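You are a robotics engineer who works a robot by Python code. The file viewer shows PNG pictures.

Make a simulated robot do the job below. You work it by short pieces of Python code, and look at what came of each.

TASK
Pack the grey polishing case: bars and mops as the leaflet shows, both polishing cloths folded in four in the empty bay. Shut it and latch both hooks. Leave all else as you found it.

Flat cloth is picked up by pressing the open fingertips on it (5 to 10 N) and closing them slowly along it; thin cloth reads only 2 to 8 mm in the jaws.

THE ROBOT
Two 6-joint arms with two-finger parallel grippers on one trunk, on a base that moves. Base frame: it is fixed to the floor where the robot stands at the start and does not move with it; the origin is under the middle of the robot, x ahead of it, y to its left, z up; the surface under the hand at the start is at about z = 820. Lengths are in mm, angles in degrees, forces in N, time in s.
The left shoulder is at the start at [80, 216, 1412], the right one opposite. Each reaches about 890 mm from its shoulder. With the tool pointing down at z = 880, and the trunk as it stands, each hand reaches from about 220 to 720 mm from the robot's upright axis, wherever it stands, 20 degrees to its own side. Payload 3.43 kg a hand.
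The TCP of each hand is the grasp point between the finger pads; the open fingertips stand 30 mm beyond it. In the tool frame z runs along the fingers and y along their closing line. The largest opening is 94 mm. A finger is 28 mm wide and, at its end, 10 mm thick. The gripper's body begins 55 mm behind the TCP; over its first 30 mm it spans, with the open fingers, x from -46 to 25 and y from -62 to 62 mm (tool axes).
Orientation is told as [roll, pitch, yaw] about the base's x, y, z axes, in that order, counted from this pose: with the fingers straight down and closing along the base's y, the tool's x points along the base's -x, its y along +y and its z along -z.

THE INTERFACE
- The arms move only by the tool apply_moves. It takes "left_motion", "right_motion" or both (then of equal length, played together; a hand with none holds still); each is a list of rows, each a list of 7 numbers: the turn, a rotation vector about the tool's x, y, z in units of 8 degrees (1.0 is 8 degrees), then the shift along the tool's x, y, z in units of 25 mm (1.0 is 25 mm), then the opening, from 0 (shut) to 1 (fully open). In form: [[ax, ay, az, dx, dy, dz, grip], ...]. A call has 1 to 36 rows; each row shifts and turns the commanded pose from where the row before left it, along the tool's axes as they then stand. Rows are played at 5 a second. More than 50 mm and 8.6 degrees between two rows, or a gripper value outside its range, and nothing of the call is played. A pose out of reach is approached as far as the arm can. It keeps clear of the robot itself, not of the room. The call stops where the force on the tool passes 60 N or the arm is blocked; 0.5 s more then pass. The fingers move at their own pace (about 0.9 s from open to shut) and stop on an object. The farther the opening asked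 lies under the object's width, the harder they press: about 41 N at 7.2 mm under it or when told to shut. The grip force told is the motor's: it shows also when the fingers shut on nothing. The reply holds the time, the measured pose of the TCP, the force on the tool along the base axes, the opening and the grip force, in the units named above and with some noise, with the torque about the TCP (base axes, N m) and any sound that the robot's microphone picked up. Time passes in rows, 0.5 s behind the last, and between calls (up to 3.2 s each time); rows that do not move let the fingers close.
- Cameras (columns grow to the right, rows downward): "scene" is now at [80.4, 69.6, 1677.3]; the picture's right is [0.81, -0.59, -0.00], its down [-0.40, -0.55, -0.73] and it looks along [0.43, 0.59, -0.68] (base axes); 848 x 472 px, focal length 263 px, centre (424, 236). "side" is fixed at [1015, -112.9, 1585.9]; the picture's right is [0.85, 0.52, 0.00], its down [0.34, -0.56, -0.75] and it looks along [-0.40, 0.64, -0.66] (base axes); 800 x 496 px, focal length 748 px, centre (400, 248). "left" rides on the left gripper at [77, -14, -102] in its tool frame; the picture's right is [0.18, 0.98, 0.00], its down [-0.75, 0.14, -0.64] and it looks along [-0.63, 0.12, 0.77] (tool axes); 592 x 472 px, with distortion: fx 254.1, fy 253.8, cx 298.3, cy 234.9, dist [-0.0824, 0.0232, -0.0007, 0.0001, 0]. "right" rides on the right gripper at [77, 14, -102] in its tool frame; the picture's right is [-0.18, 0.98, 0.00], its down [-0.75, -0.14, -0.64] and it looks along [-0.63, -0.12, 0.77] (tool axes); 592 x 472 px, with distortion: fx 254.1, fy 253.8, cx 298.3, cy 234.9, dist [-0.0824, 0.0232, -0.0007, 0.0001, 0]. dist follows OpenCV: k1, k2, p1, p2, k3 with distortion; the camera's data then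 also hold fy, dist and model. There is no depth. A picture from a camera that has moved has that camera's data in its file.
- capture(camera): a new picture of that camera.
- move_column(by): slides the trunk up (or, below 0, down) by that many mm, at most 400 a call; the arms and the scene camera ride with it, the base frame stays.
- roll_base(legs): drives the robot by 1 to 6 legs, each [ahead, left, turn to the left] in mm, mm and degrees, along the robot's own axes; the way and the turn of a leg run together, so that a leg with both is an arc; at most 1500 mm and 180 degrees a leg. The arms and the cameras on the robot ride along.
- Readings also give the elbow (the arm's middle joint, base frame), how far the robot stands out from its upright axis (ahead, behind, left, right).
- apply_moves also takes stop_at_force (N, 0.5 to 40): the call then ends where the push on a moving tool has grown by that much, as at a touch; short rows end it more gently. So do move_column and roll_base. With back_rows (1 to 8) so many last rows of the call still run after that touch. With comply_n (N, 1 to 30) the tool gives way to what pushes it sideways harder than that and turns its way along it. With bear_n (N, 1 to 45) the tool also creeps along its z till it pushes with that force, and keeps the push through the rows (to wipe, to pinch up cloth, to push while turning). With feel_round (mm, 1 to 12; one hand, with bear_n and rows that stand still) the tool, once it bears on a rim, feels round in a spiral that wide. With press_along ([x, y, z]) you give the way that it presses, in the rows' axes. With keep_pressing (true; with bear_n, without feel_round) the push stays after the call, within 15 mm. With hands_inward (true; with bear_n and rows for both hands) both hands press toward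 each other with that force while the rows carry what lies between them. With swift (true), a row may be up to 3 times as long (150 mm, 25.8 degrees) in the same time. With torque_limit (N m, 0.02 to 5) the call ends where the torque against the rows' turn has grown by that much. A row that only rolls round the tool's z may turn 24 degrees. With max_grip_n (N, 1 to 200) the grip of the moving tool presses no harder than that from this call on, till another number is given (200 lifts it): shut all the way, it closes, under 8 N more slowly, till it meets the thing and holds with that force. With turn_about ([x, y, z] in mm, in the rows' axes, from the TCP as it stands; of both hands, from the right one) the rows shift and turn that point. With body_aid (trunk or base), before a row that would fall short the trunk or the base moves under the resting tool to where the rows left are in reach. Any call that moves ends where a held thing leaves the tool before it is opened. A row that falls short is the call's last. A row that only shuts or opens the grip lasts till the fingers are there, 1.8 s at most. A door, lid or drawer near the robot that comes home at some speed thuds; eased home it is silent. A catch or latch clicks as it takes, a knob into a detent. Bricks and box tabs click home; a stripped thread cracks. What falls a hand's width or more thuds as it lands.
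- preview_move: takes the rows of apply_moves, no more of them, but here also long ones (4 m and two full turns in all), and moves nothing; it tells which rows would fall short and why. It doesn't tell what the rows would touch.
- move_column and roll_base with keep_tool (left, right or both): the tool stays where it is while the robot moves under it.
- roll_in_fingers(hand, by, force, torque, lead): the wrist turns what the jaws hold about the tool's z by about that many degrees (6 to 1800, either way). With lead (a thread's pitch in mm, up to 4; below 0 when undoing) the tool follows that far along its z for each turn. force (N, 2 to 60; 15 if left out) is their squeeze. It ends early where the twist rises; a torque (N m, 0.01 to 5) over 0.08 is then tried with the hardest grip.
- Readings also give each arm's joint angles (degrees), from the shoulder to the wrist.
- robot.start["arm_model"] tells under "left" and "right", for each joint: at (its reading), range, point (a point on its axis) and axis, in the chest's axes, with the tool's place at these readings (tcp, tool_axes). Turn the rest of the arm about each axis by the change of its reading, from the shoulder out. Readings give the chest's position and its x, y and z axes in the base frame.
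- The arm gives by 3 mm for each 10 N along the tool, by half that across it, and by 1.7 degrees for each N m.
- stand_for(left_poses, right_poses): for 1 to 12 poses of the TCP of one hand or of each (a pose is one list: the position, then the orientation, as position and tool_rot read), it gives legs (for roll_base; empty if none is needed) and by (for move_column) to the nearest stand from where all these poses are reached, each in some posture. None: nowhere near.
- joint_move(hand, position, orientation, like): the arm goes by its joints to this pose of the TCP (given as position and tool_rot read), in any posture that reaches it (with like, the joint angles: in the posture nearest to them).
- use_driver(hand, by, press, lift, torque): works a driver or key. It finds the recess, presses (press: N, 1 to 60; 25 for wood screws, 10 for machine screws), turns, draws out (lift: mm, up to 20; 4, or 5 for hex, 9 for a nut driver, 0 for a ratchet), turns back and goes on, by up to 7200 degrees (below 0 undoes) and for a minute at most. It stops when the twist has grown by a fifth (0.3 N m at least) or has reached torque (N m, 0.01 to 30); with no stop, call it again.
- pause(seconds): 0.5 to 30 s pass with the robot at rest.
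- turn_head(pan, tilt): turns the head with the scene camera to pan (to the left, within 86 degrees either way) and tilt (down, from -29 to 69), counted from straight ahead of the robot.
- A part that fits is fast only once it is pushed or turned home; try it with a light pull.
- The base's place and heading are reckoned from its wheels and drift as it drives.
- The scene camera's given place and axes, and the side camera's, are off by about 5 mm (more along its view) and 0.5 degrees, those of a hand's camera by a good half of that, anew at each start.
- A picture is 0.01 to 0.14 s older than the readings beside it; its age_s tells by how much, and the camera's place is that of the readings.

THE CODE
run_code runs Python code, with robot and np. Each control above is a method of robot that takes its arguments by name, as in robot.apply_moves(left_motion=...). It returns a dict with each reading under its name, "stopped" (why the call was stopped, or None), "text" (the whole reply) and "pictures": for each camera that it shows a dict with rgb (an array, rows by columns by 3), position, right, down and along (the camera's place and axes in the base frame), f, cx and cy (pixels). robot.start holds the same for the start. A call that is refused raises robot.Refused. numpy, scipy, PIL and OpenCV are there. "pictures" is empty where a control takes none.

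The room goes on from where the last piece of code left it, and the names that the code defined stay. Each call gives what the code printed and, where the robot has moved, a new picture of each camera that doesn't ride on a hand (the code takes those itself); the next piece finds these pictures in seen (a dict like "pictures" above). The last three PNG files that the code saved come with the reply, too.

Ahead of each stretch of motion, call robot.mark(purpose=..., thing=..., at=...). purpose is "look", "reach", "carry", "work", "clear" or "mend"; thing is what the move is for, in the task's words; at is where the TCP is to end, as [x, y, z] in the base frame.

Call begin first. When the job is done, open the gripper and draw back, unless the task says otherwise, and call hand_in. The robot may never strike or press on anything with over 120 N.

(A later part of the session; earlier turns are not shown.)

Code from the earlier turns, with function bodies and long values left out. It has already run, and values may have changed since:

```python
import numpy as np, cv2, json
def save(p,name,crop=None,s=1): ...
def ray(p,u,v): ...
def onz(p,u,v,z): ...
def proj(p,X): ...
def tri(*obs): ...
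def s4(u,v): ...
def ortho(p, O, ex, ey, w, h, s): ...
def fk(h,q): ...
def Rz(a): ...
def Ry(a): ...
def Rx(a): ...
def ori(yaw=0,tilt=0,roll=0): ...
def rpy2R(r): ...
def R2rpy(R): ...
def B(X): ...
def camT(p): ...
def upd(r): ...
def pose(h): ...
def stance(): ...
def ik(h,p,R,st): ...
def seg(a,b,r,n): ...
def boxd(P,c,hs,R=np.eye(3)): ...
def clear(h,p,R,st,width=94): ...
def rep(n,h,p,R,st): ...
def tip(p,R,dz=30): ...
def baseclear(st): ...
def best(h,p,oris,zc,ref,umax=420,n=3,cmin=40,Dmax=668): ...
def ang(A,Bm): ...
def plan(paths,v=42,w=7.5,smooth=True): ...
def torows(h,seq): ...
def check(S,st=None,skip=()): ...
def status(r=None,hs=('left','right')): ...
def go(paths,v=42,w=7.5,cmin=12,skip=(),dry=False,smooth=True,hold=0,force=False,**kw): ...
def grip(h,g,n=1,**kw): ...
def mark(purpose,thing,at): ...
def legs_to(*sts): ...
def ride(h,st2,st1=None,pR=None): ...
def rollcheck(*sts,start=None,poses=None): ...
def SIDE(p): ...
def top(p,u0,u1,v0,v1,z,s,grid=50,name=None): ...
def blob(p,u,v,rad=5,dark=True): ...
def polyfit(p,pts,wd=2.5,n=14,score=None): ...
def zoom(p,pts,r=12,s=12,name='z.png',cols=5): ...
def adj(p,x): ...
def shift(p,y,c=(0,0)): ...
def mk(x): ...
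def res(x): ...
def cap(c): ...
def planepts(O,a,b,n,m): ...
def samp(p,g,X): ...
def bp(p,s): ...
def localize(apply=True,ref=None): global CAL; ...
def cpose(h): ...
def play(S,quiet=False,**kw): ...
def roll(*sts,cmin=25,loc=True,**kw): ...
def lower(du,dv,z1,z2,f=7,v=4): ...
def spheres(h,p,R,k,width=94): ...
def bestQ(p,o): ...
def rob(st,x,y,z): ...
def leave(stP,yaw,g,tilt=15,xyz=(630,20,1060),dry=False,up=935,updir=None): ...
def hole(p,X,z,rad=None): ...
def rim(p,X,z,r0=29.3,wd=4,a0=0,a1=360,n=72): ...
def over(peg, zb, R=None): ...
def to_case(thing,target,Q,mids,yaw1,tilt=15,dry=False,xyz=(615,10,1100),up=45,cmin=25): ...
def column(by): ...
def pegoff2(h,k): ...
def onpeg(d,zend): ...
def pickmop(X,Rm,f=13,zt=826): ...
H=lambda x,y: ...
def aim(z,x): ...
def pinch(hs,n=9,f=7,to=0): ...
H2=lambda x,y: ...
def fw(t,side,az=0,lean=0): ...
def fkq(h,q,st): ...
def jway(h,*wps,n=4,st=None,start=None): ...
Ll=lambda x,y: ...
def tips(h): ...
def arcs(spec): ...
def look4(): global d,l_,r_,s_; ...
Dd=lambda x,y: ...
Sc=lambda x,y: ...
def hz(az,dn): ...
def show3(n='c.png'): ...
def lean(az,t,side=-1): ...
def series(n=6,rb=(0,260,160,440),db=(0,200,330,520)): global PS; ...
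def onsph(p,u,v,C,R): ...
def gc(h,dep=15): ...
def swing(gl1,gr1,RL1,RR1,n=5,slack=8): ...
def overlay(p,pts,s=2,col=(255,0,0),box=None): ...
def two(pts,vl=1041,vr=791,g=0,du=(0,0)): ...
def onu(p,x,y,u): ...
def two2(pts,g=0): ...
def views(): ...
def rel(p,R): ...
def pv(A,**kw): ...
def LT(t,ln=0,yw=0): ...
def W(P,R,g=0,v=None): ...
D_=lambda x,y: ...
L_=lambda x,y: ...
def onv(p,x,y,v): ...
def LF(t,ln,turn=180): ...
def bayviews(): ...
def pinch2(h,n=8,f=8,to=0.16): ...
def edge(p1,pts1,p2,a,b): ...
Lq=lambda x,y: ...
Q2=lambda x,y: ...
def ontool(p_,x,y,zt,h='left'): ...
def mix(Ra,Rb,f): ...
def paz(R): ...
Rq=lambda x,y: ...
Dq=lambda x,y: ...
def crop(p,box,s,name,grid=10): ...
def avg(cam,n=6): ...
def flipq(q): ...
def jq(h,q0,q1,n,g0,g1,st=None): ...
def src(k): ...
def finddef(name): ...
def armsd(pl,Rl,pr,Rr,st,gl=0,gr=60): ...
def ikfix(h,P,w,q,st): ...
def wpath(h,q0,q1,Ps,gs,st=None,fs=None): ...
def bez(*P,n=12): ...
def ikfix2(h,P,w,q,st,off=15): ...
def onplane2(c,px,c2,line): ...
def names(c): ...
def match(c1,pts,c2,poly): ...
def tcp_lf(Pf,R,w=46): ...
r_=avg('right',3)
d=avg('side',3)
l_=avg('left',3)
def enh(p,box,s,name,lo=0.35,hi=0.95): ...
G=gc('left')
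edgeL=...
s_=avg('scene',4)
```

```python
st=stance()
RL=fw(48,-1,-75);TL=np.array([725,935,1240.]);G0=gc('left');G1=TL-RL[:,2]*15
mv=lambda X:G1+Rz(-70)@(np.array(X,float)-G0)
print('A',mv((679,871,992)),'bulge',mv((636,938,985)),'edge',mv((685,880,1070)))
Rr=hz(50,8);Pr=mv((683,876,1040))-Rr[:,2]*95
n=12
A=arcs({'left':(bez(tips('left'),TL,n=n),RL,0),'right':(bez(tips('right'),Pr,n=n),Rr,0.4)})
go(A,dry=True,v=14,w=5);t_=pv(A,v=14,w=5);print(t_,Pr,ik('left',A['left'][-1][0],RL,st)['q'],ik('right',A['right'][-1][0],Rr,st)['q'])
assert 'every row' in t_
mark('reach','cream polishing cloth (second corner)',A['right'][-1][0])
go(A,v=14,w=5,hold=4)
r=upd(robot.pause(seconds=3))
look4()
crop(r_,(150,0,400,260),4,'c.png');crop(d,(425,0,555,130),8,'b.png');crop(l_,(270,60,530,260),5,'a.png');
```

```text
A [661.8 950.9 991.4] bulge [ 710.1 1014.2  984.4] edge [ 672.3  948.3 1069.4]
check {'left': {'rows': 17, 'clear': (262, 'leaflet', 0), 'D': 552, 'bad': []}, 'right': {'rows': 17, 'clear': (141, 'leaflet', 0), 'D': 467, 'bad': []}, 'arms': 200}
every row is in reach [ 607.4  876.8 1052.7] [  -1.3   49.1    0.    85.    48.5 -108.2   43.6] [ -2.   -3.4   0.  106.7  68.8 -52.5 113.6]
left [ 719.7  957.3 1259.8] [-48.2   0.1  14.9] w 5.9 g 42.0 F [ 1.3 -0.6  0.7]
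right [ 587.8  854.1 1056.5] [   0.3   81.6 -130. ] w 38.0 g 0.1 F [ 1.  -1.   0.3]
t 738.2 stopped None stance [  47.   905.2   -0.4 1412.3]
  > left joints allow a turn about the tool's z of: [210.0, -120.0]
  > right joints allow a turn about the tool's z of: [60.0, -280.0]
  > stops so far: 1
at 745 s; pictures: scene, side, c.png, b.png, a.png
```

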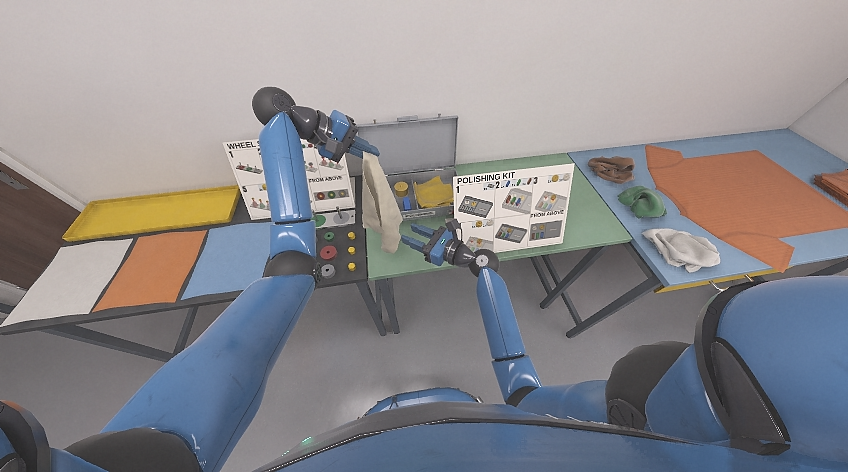

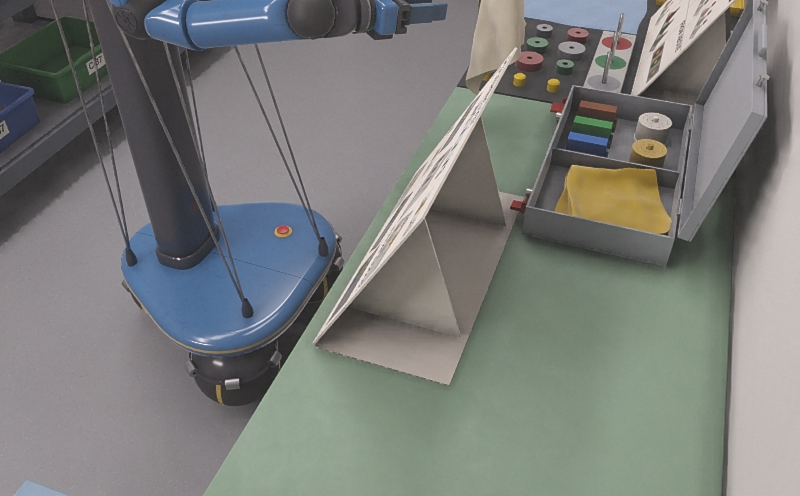

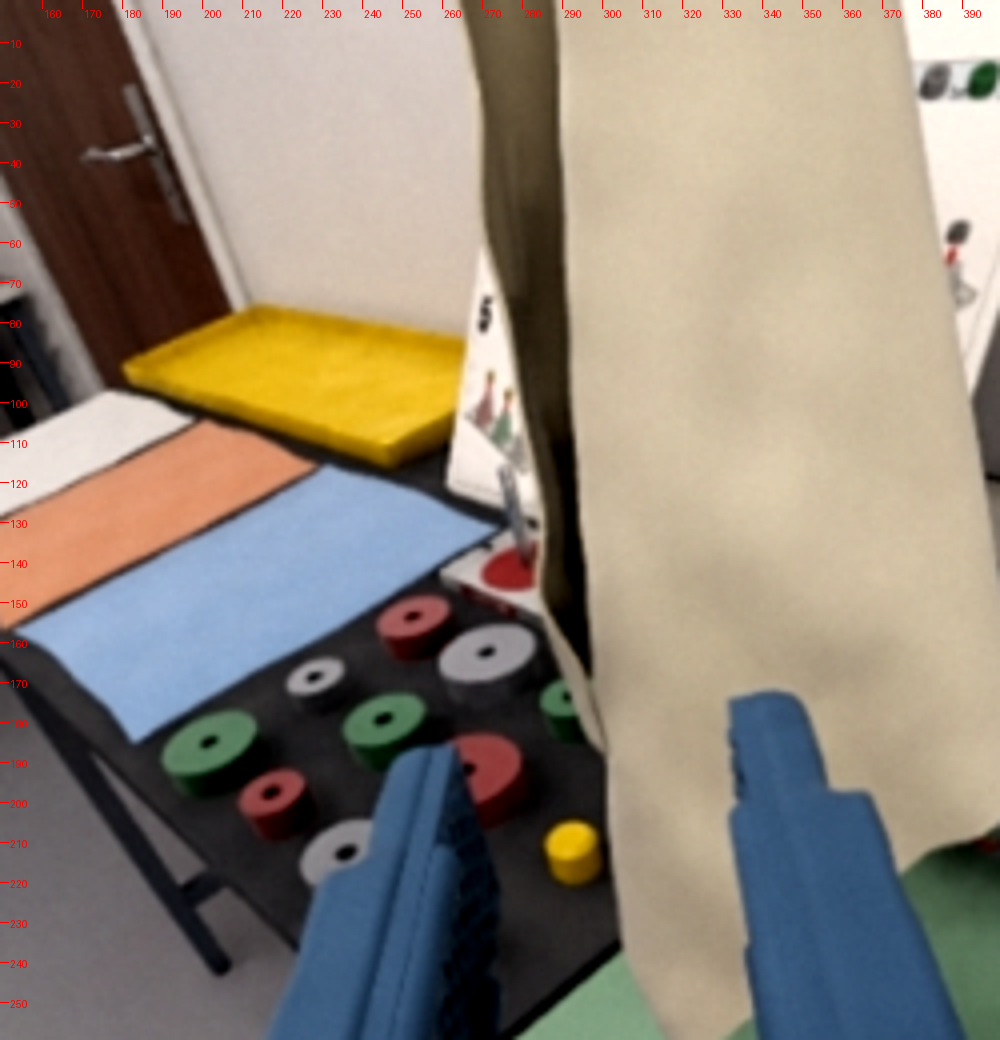

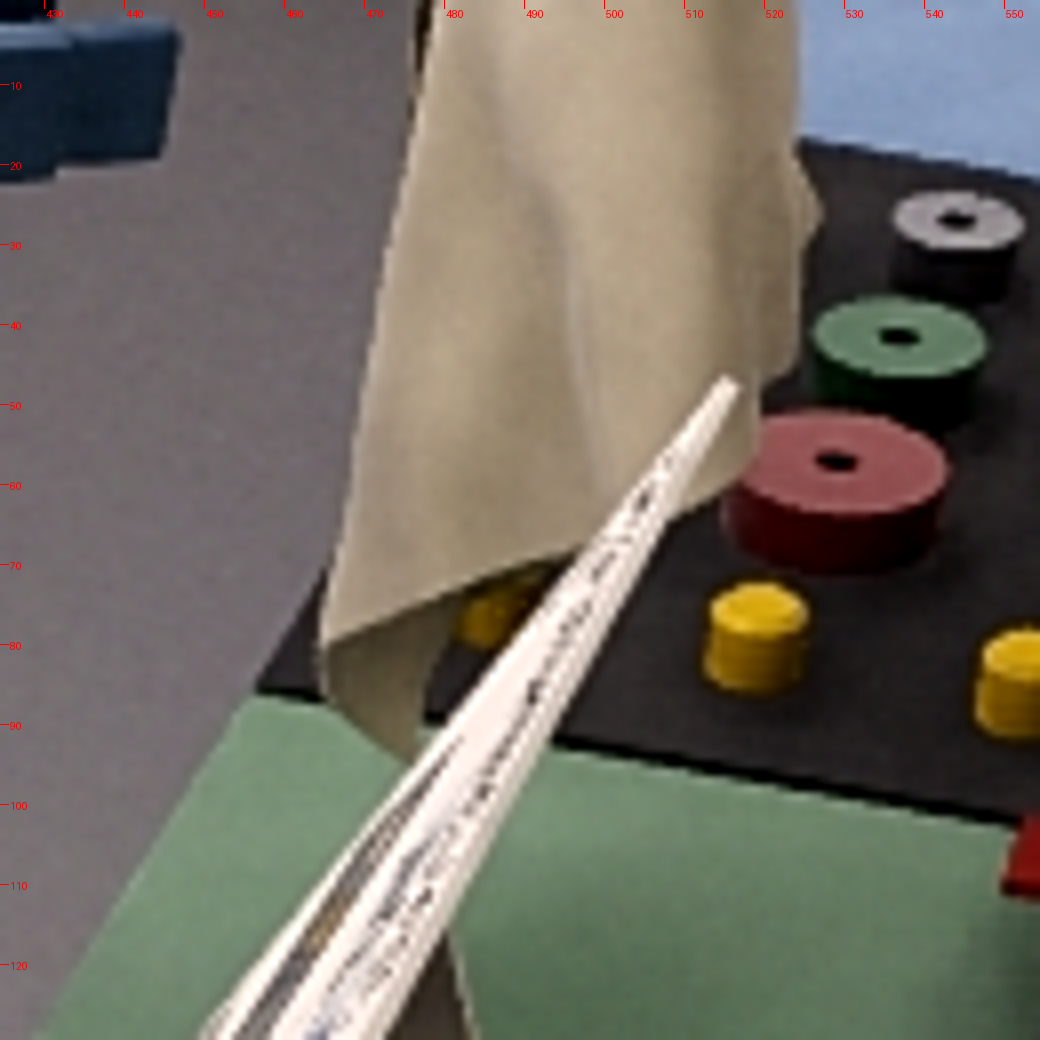

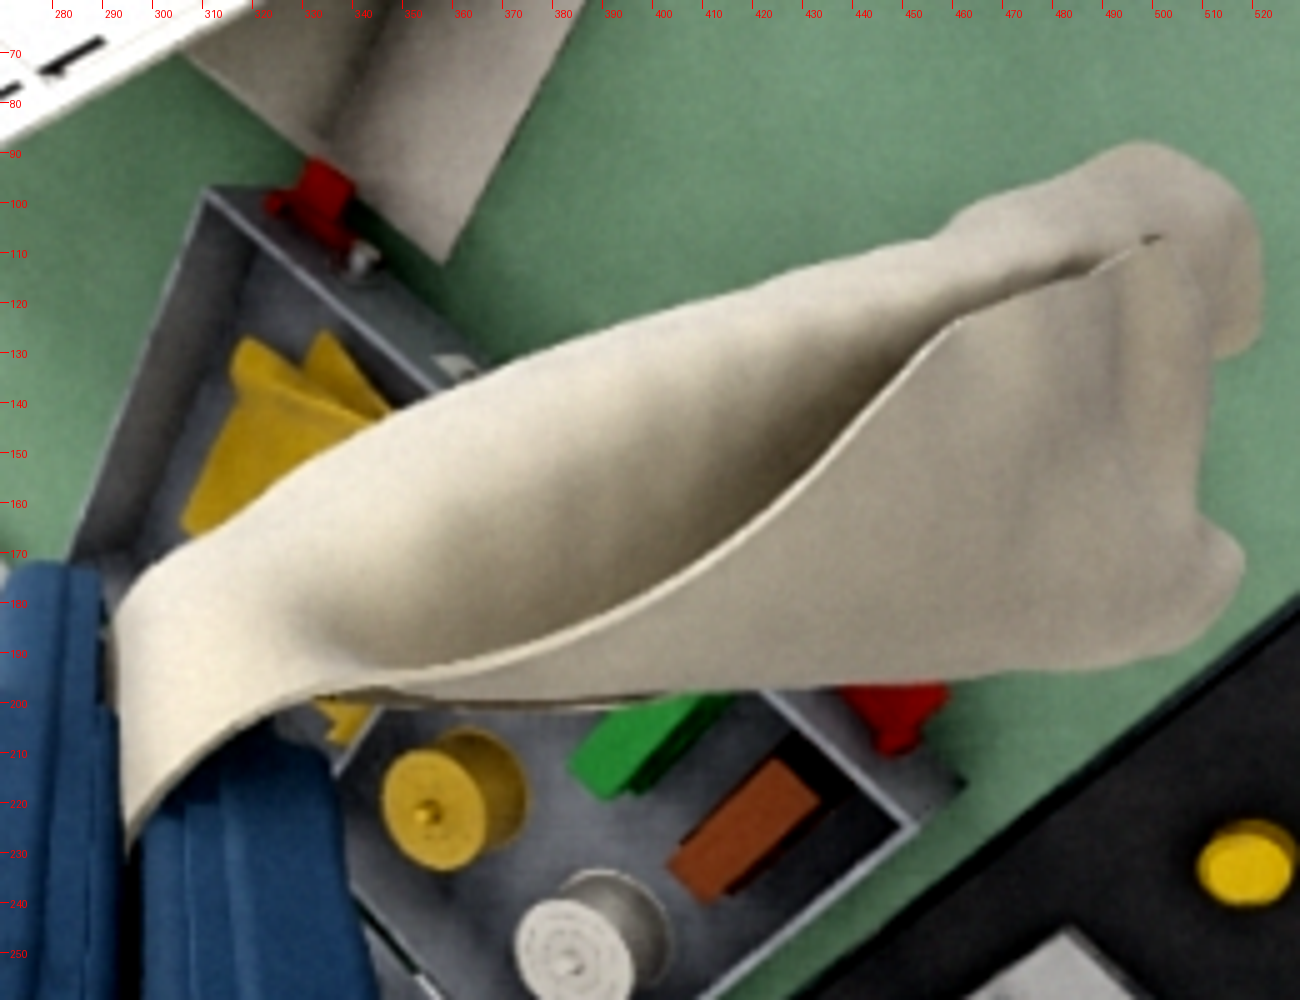

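```python
r_=avg('right',2);l_=avg('left',2);s_=avg('scene',3)
edgeL=[(295,230),(310,212),(330,198),(360,193),(380,187),(400,177),(415,167),(430,154),(445,138),(460,124),(475,118),(488,114),(501,107)]
E=match(r_,[(265,0),(270,30),(271,60),(279,95),(285,125),(285,145),(293,168),(301,188)],l_,edgeL)
p,R=pose('right');print(((E-p)@R).round())
X=tri((r_,301,188),(l_,501,107));print(X,np.linalg.norm(X[0]-gc('left')))
crop(r_,(230,0,350,210),5,'c.png');enh(s_,(350,140,430,265),9,'a.png',0.2,0.9)
print([proj(s_,e).round(1) for e in E])
```

```text
(265, 0) [454.3 129.3] [ 672.  958. 1138.] 0.0
(270, 30) [462.5 123. ] [ 669.  956. 1122.] 0.2
(271, 60) [474.2 118.3] [ 665.  956. 1104.] 0.2
(279, 95) [483.  115.5] [ 664.  955. 1079.] 0.2
(285, 125) [490.  112.9] [ 663.  954. 1055.] 0.2
(285, 145) [499.4 107.8] [ 658.  954. 1038.] 0.2
(293, 168) [501. 107.] [ 659.  951. 1014.] 0.2
(301, 188) [501. 107.] [661. 947. 991.] 0.9
[[100.  -3. 120.]
 [ 83.  -3. 119.]
 [ 66.  -7. 120.]
 [ 41.  -7. 122.]
 [ 17.  -7. 123.]
 [ -0. -11. 123.]
 [-24.  -8. 125.]
 [-48.  -5. 127.]]
(array([660.6, 947.4, 990.7]), [0.43830033396010576, 0.43830033396001983]) 266.49640382124704
[array([[375.4, 198.3]]), array([[377., 203.]]), array([[377.7, 208.3]]), array([[379.4, 214.2]]), array([[380.9, 219.8]]), array([[381.7, 224.6]]), array([[383.7, 229. ]]), array([[385.7, 232.9]])]
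at 746 s; pictures: c.png, a.png
```

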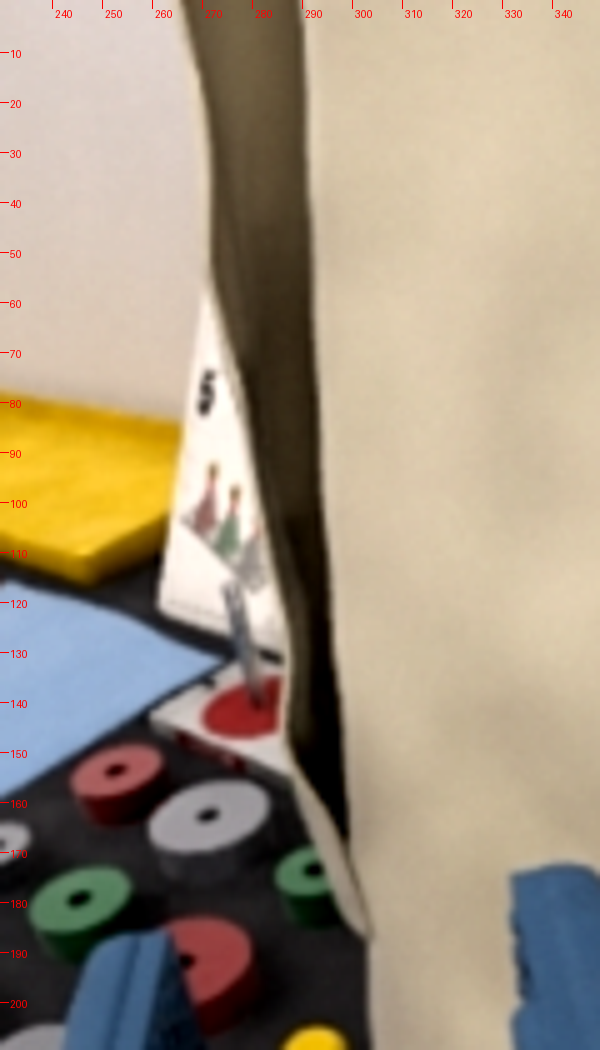

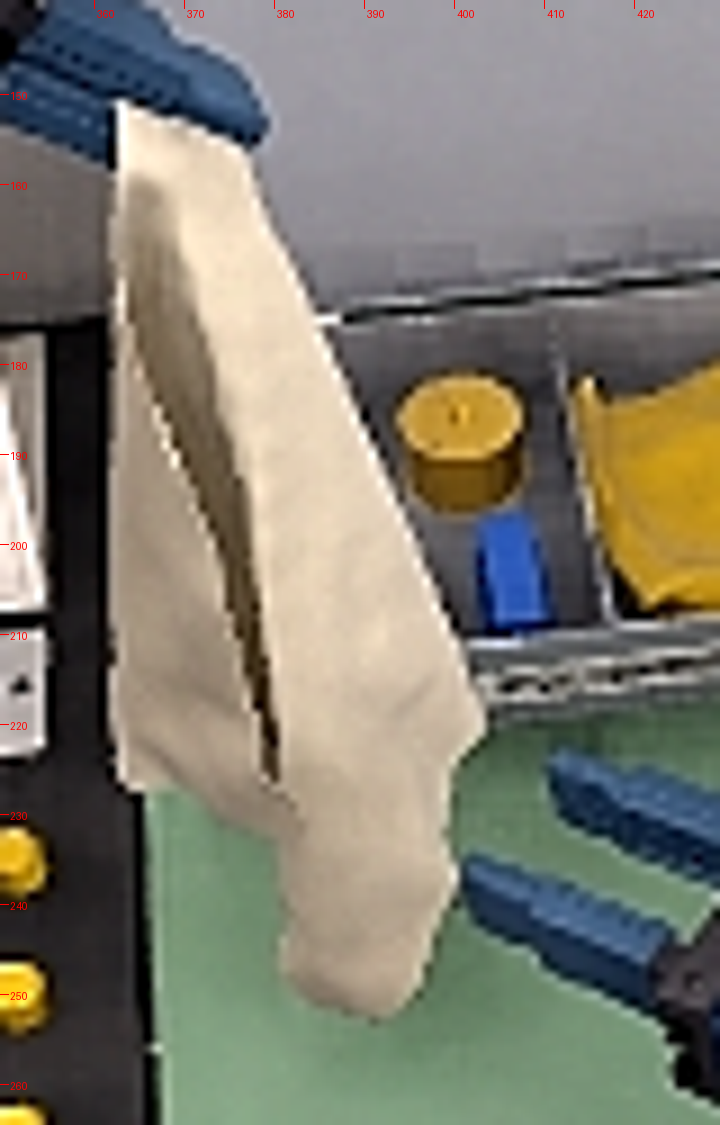

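```python
p0,R0=cpose('right');pm,Rm=pose('right')
tgt=lambda x,y,z:pm+Rm@np.array([x,y,z],float)
go({'right':[(tgt(45,-14,40),R0,0.34),(tgt(65,-18,76),R0,0.32)]},v=16,hold=2)
r_=avg('right',2);l_=avg('left',2)
crop(r_,(200,40,400,280),5,'c.png');crop(l_,(370,30,570,230),5,'a.png');
```

```text
right [ 628.6  931.2 1109.4] [  -1.2   81.9 -131.2] w 32.0 g 0.0 F [ 0.1 -1.6  0.1]
t 748.4 stopped None stance [  46.8  905.1   -0.4 1412.3]
  > right joints allow a turn about the tool's z of: [40.0, -300.0]
  > stops so far: 1
at 748 s; pictures: scene, side, c.png, a.png
```

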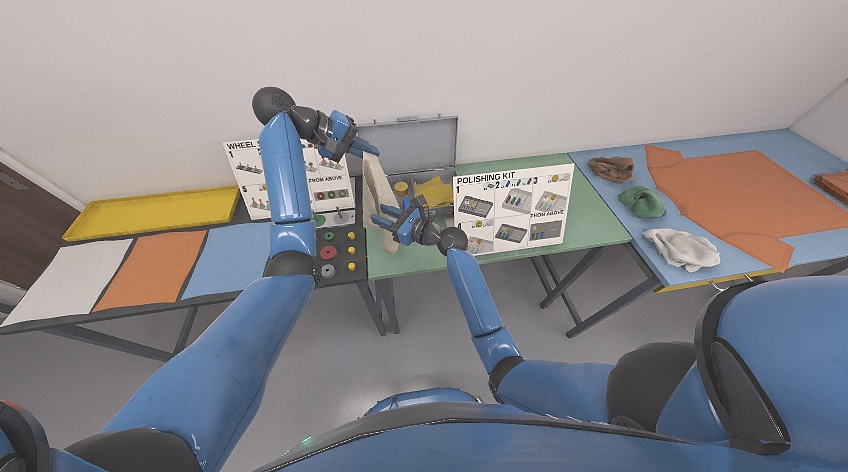

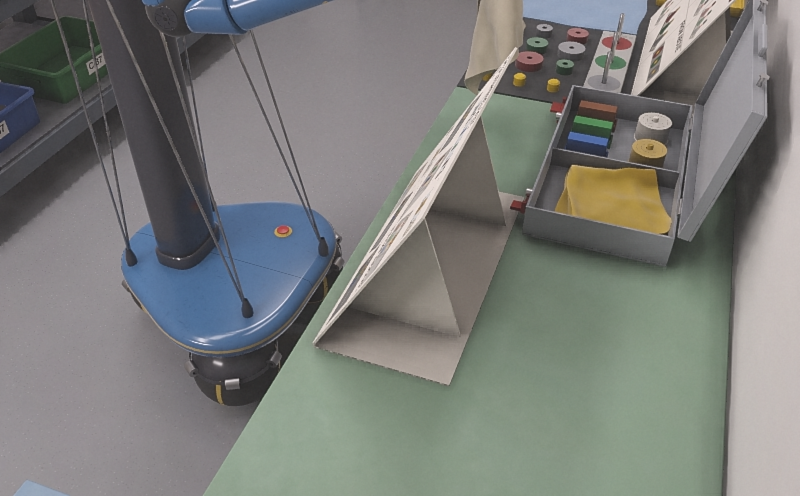

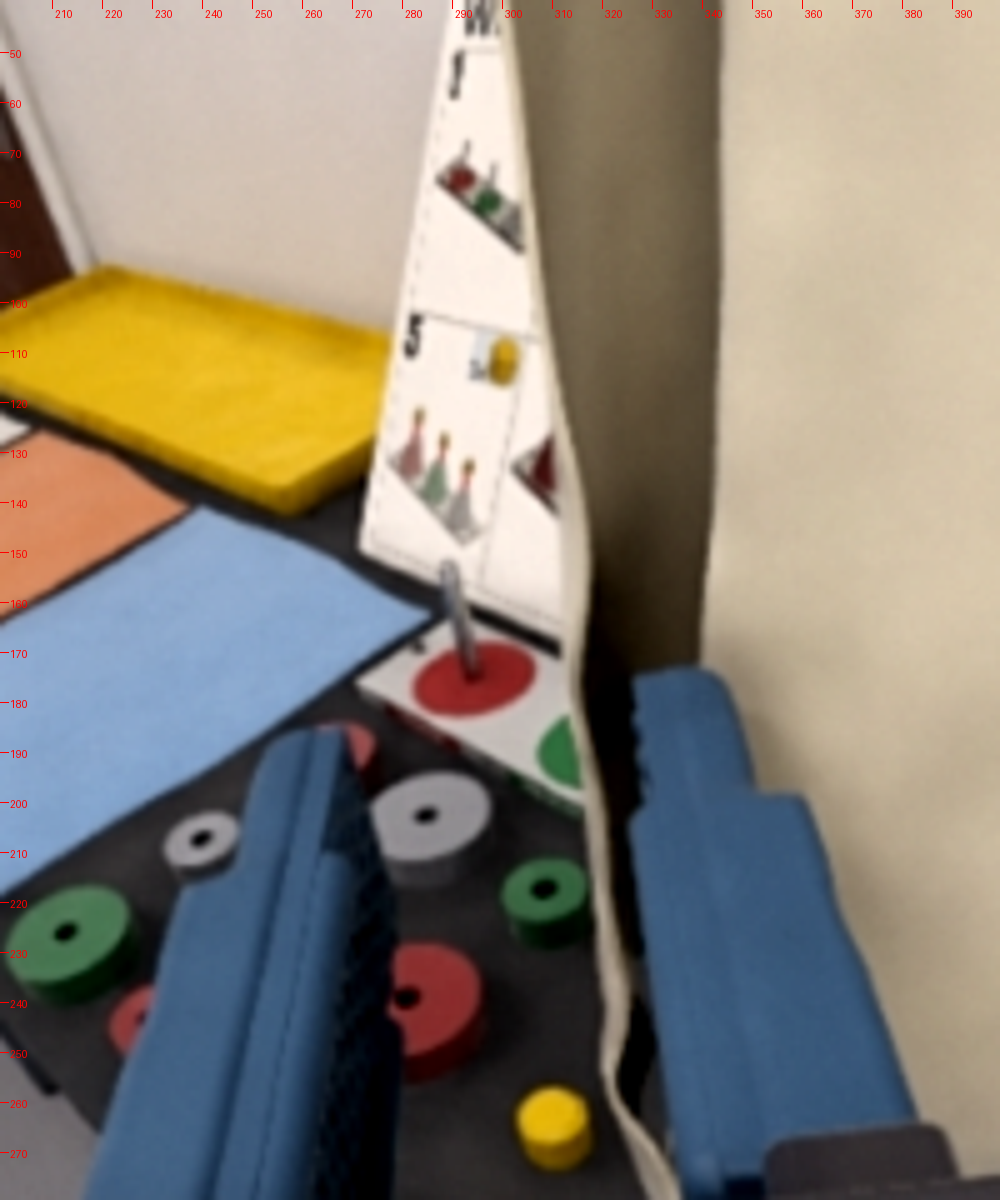

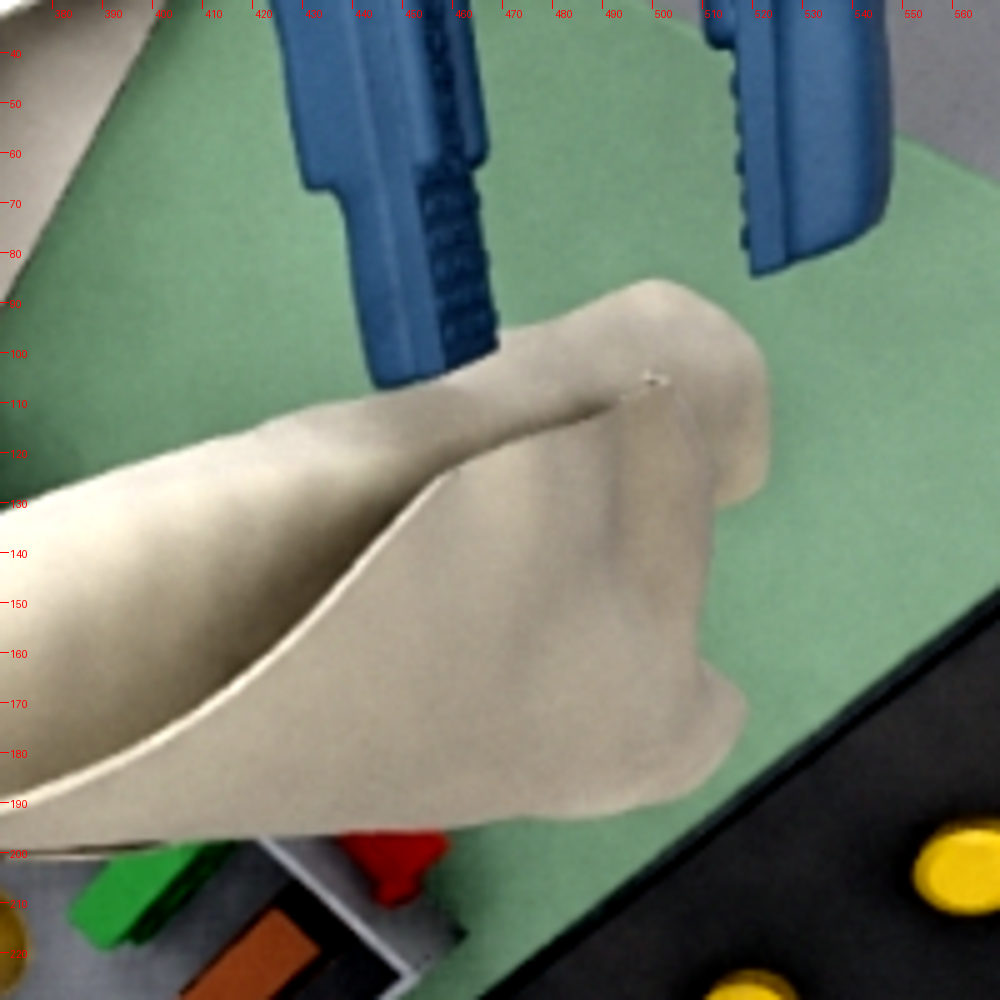

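```python
go({'right':[(tgt(65,-19,100),R0,0.32,8),(tgt(60,-19,113),R0,0.32,7),(tgt(35,-20,117),R0,0.32,11),(tgt(-15,-21,120),R0,0.32,11)]},hold=2)
r_=avg('right',2);l_=avg('left',2)
crop(r_,(200,40,400,280),5,'c.png');crop(l_,(370,30,570,230),5,'a.png');
```

```text
right [ 646.2  957.  1023.8] [  -1.1   81.9 -131. ] w 32.0 g 0.1 F [ 0.5 -1.8  1.3]
t 751.7 stopped None stance [  46.9  905.2   -0.4 1412.3]
  > right joints allow a turn about the tool's z of: [60.0, -280.0]
  > stops so far: 1
at 752 s; pictures: scene, side, c.png, a.png
```

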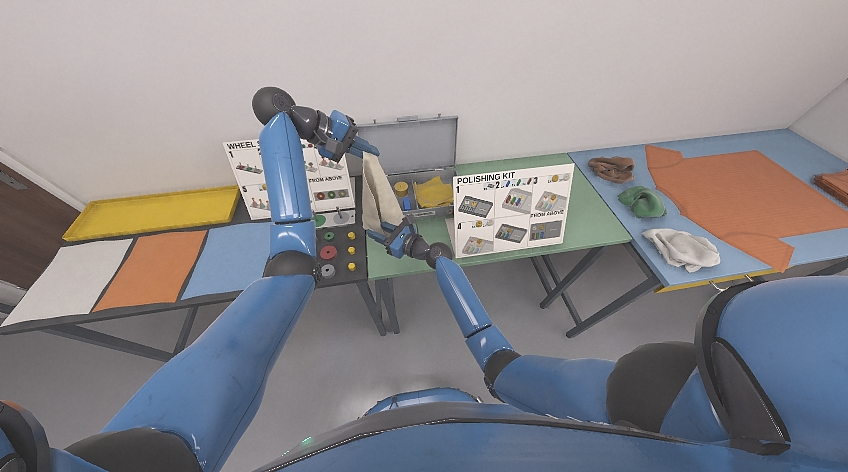

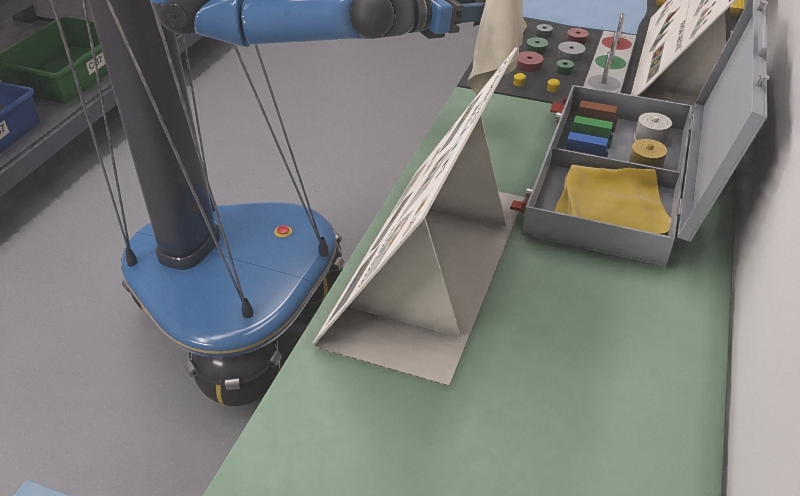

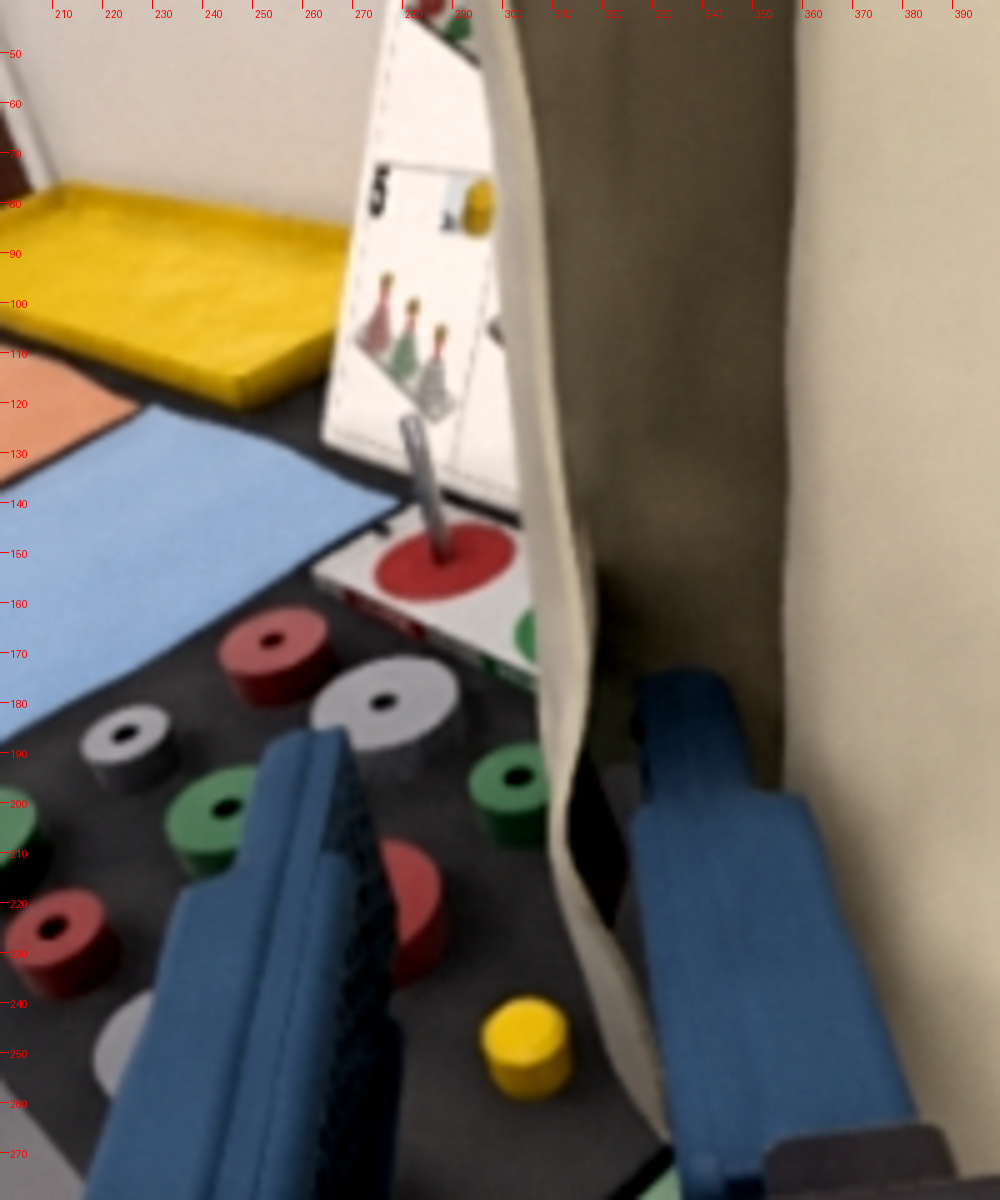

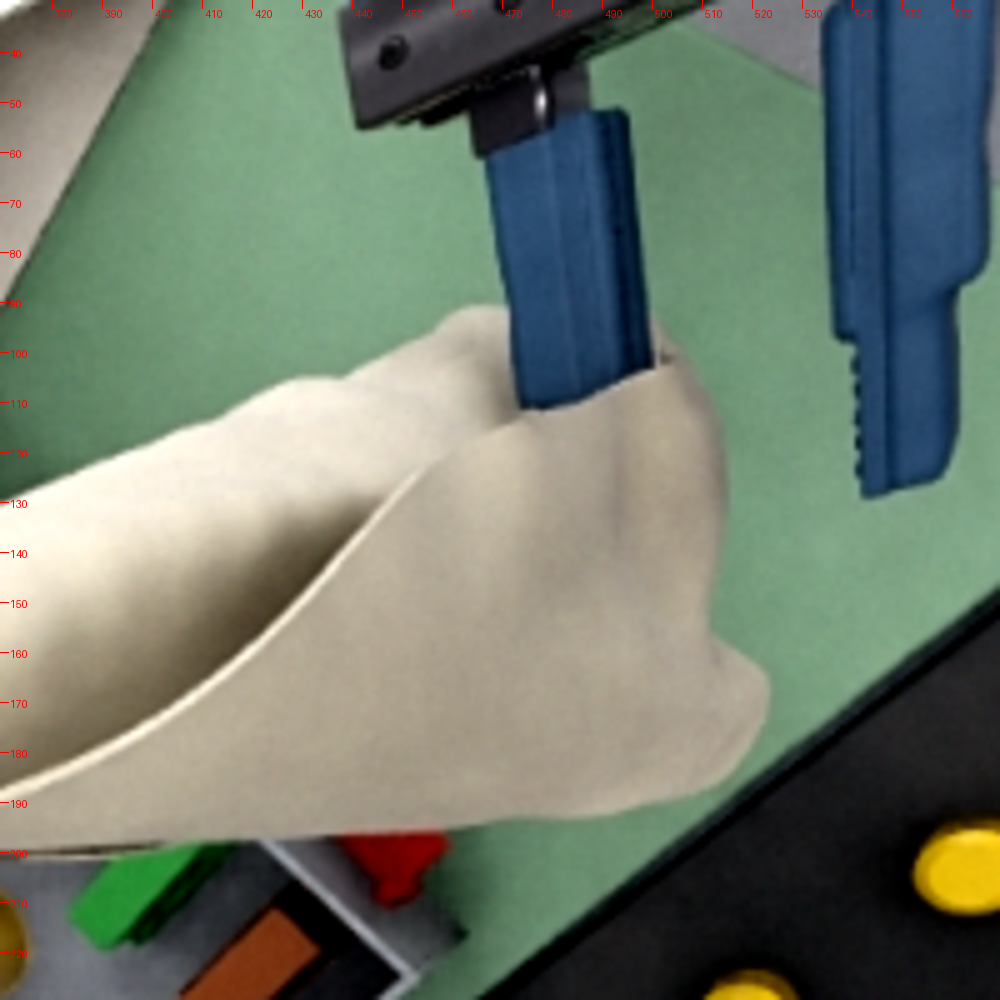

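```python
p,R=cpose('right');pm2,Rm2=pose('right')
X=tri((r_,333,268),(l_,504,101));tt=Rm2.T@(X[0]-pm2);print(X,tt)
dx=float(np.clip(tt[0]+12,-26,-16));dz=float(np.clip(tt[2]-4,-2,5))
go({'right':[(p+R@np.array([dx,0,dz]),R,0.32,8)]},hold=1)
r_=avg('right',2);l_=avg('left',2)
crop(r_,(200,40,400,280),5,'c.png');crop(l_,(370,30,570,230),5,'a.png');
```

```text
(array([655.8, 944.9, 989.4]), [0.011101765386589791, 0.011101765386852891]) [-34.5  15.2   1.8]
right [ 643.2  952.7 1001.9] [  -1.2   81.9 -131.2] w 32.0 g 0.0 F [ 1.  -0.6  2.1]
t 753.1 stopped None stance [  46.9  905.2   -0.4 1412.3]
  > right joints allow a turn about the tool's z of: [60.0, -270.0]
  > stops so far: 1
at 753 s; pictures: scene, side, c.png, a.png
```

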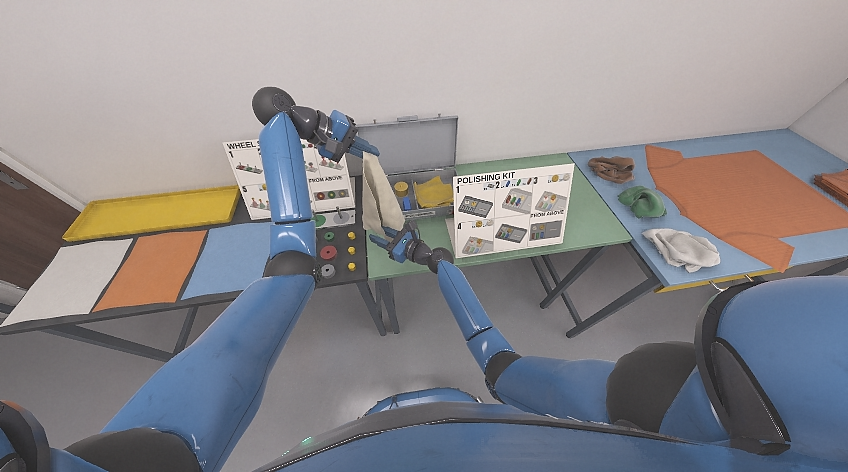

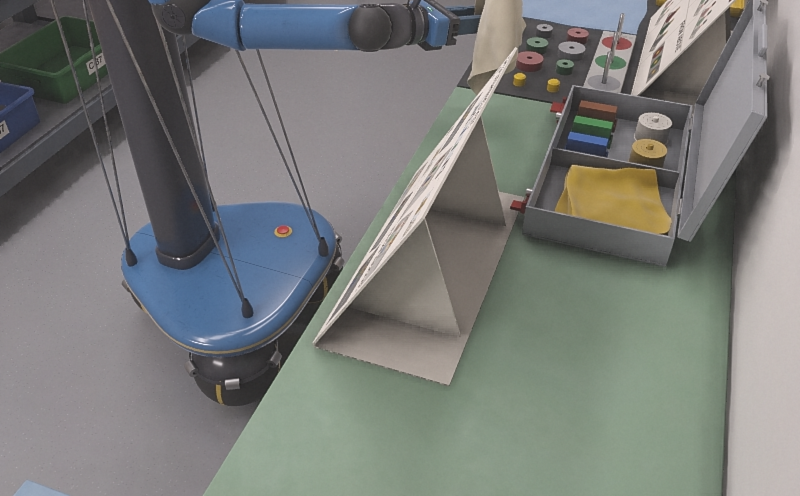

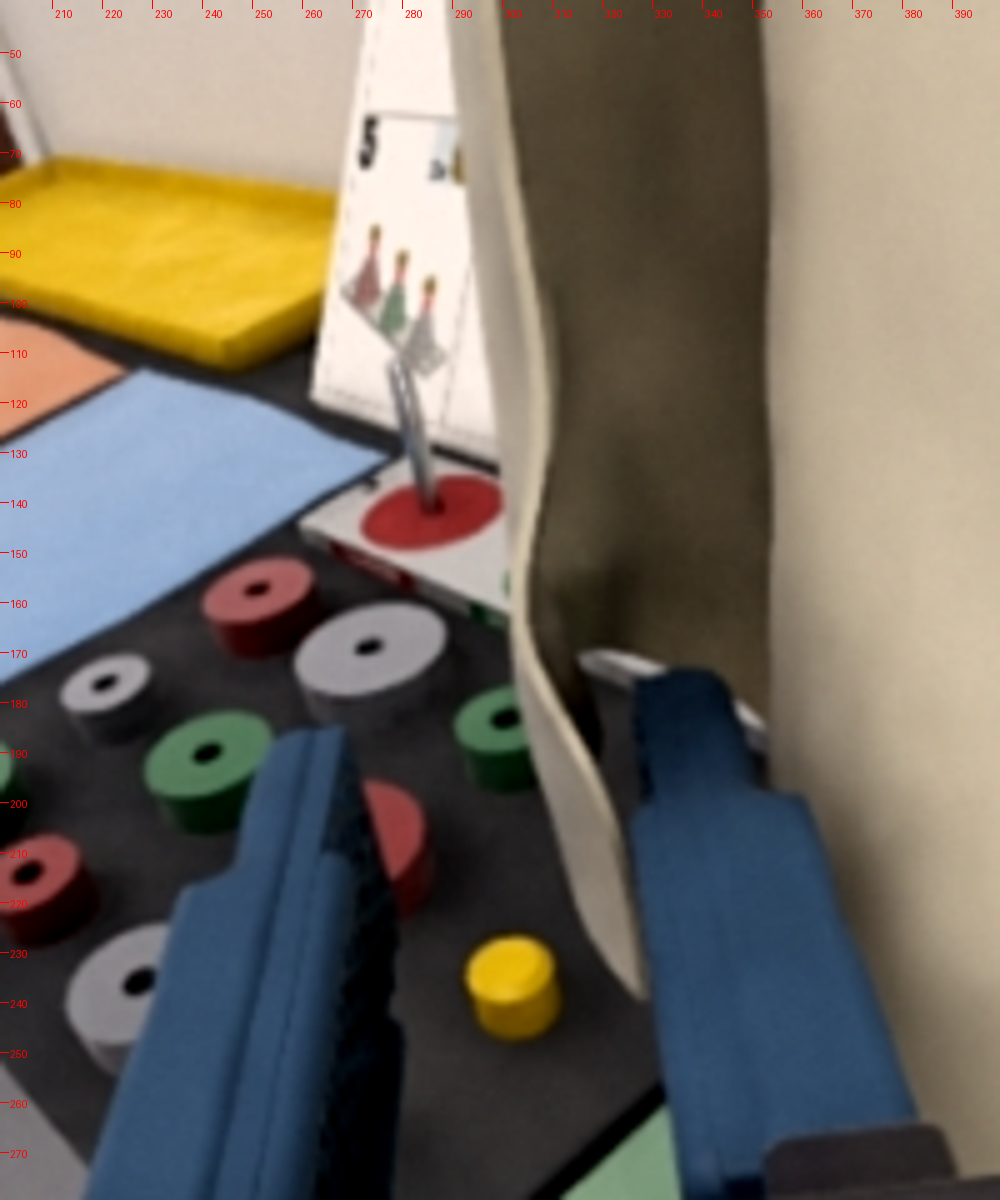

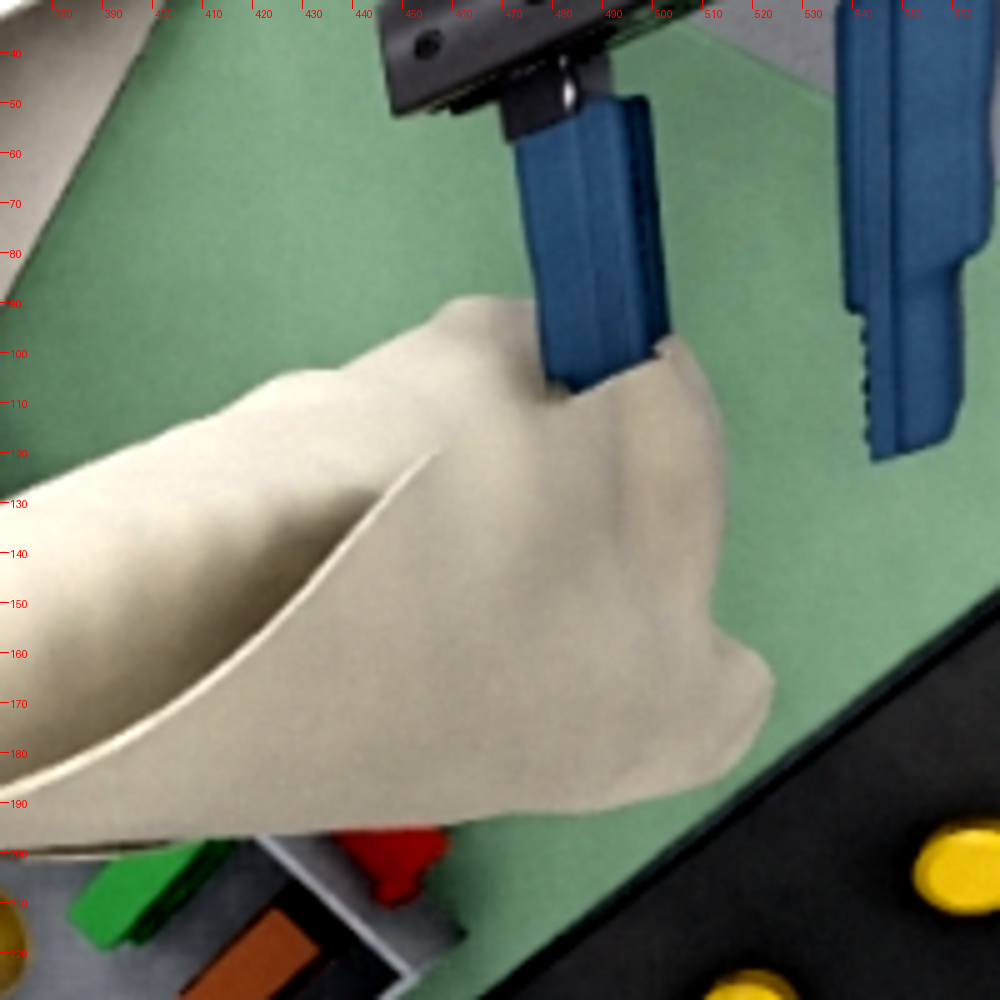

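```python
p,R=cpose('right')
go({'right':[(p+R@np.array([0,1.5,0.]),R,0.17,0.8),(p+R@np.array([0,3,0.]),R,0.0,0.8)]},hold=3,smooth=False)
r_=avg('right',2);l_=avg('left',2)
crop(r_,(200,40,400,280),5,'c.png');crop(l_,(370,30,570,230),5,'a.png');
print(gc('left'),gc('right'),np.linalg.norm(gc('left')-gc('right')))
```

```text
right [ 645.3  950.5 1001.8] [   1.7   82.1 -128.3] w 5.2 g 41.7 F [ 0.  -0.3  2.8]
t 755.6 stopped None stance [  46.8  905.1   -0.4 1412.3]
  > right joints allow a turn about the tool's z of: [60.0, -270.0]
  > stops so far: 1
[ 722.1  945.8 1250. ] [ 655.6  962.1 1000. ] 259.20487836538484
at 759 s; pictures: scene, side, c.png, a.png
```

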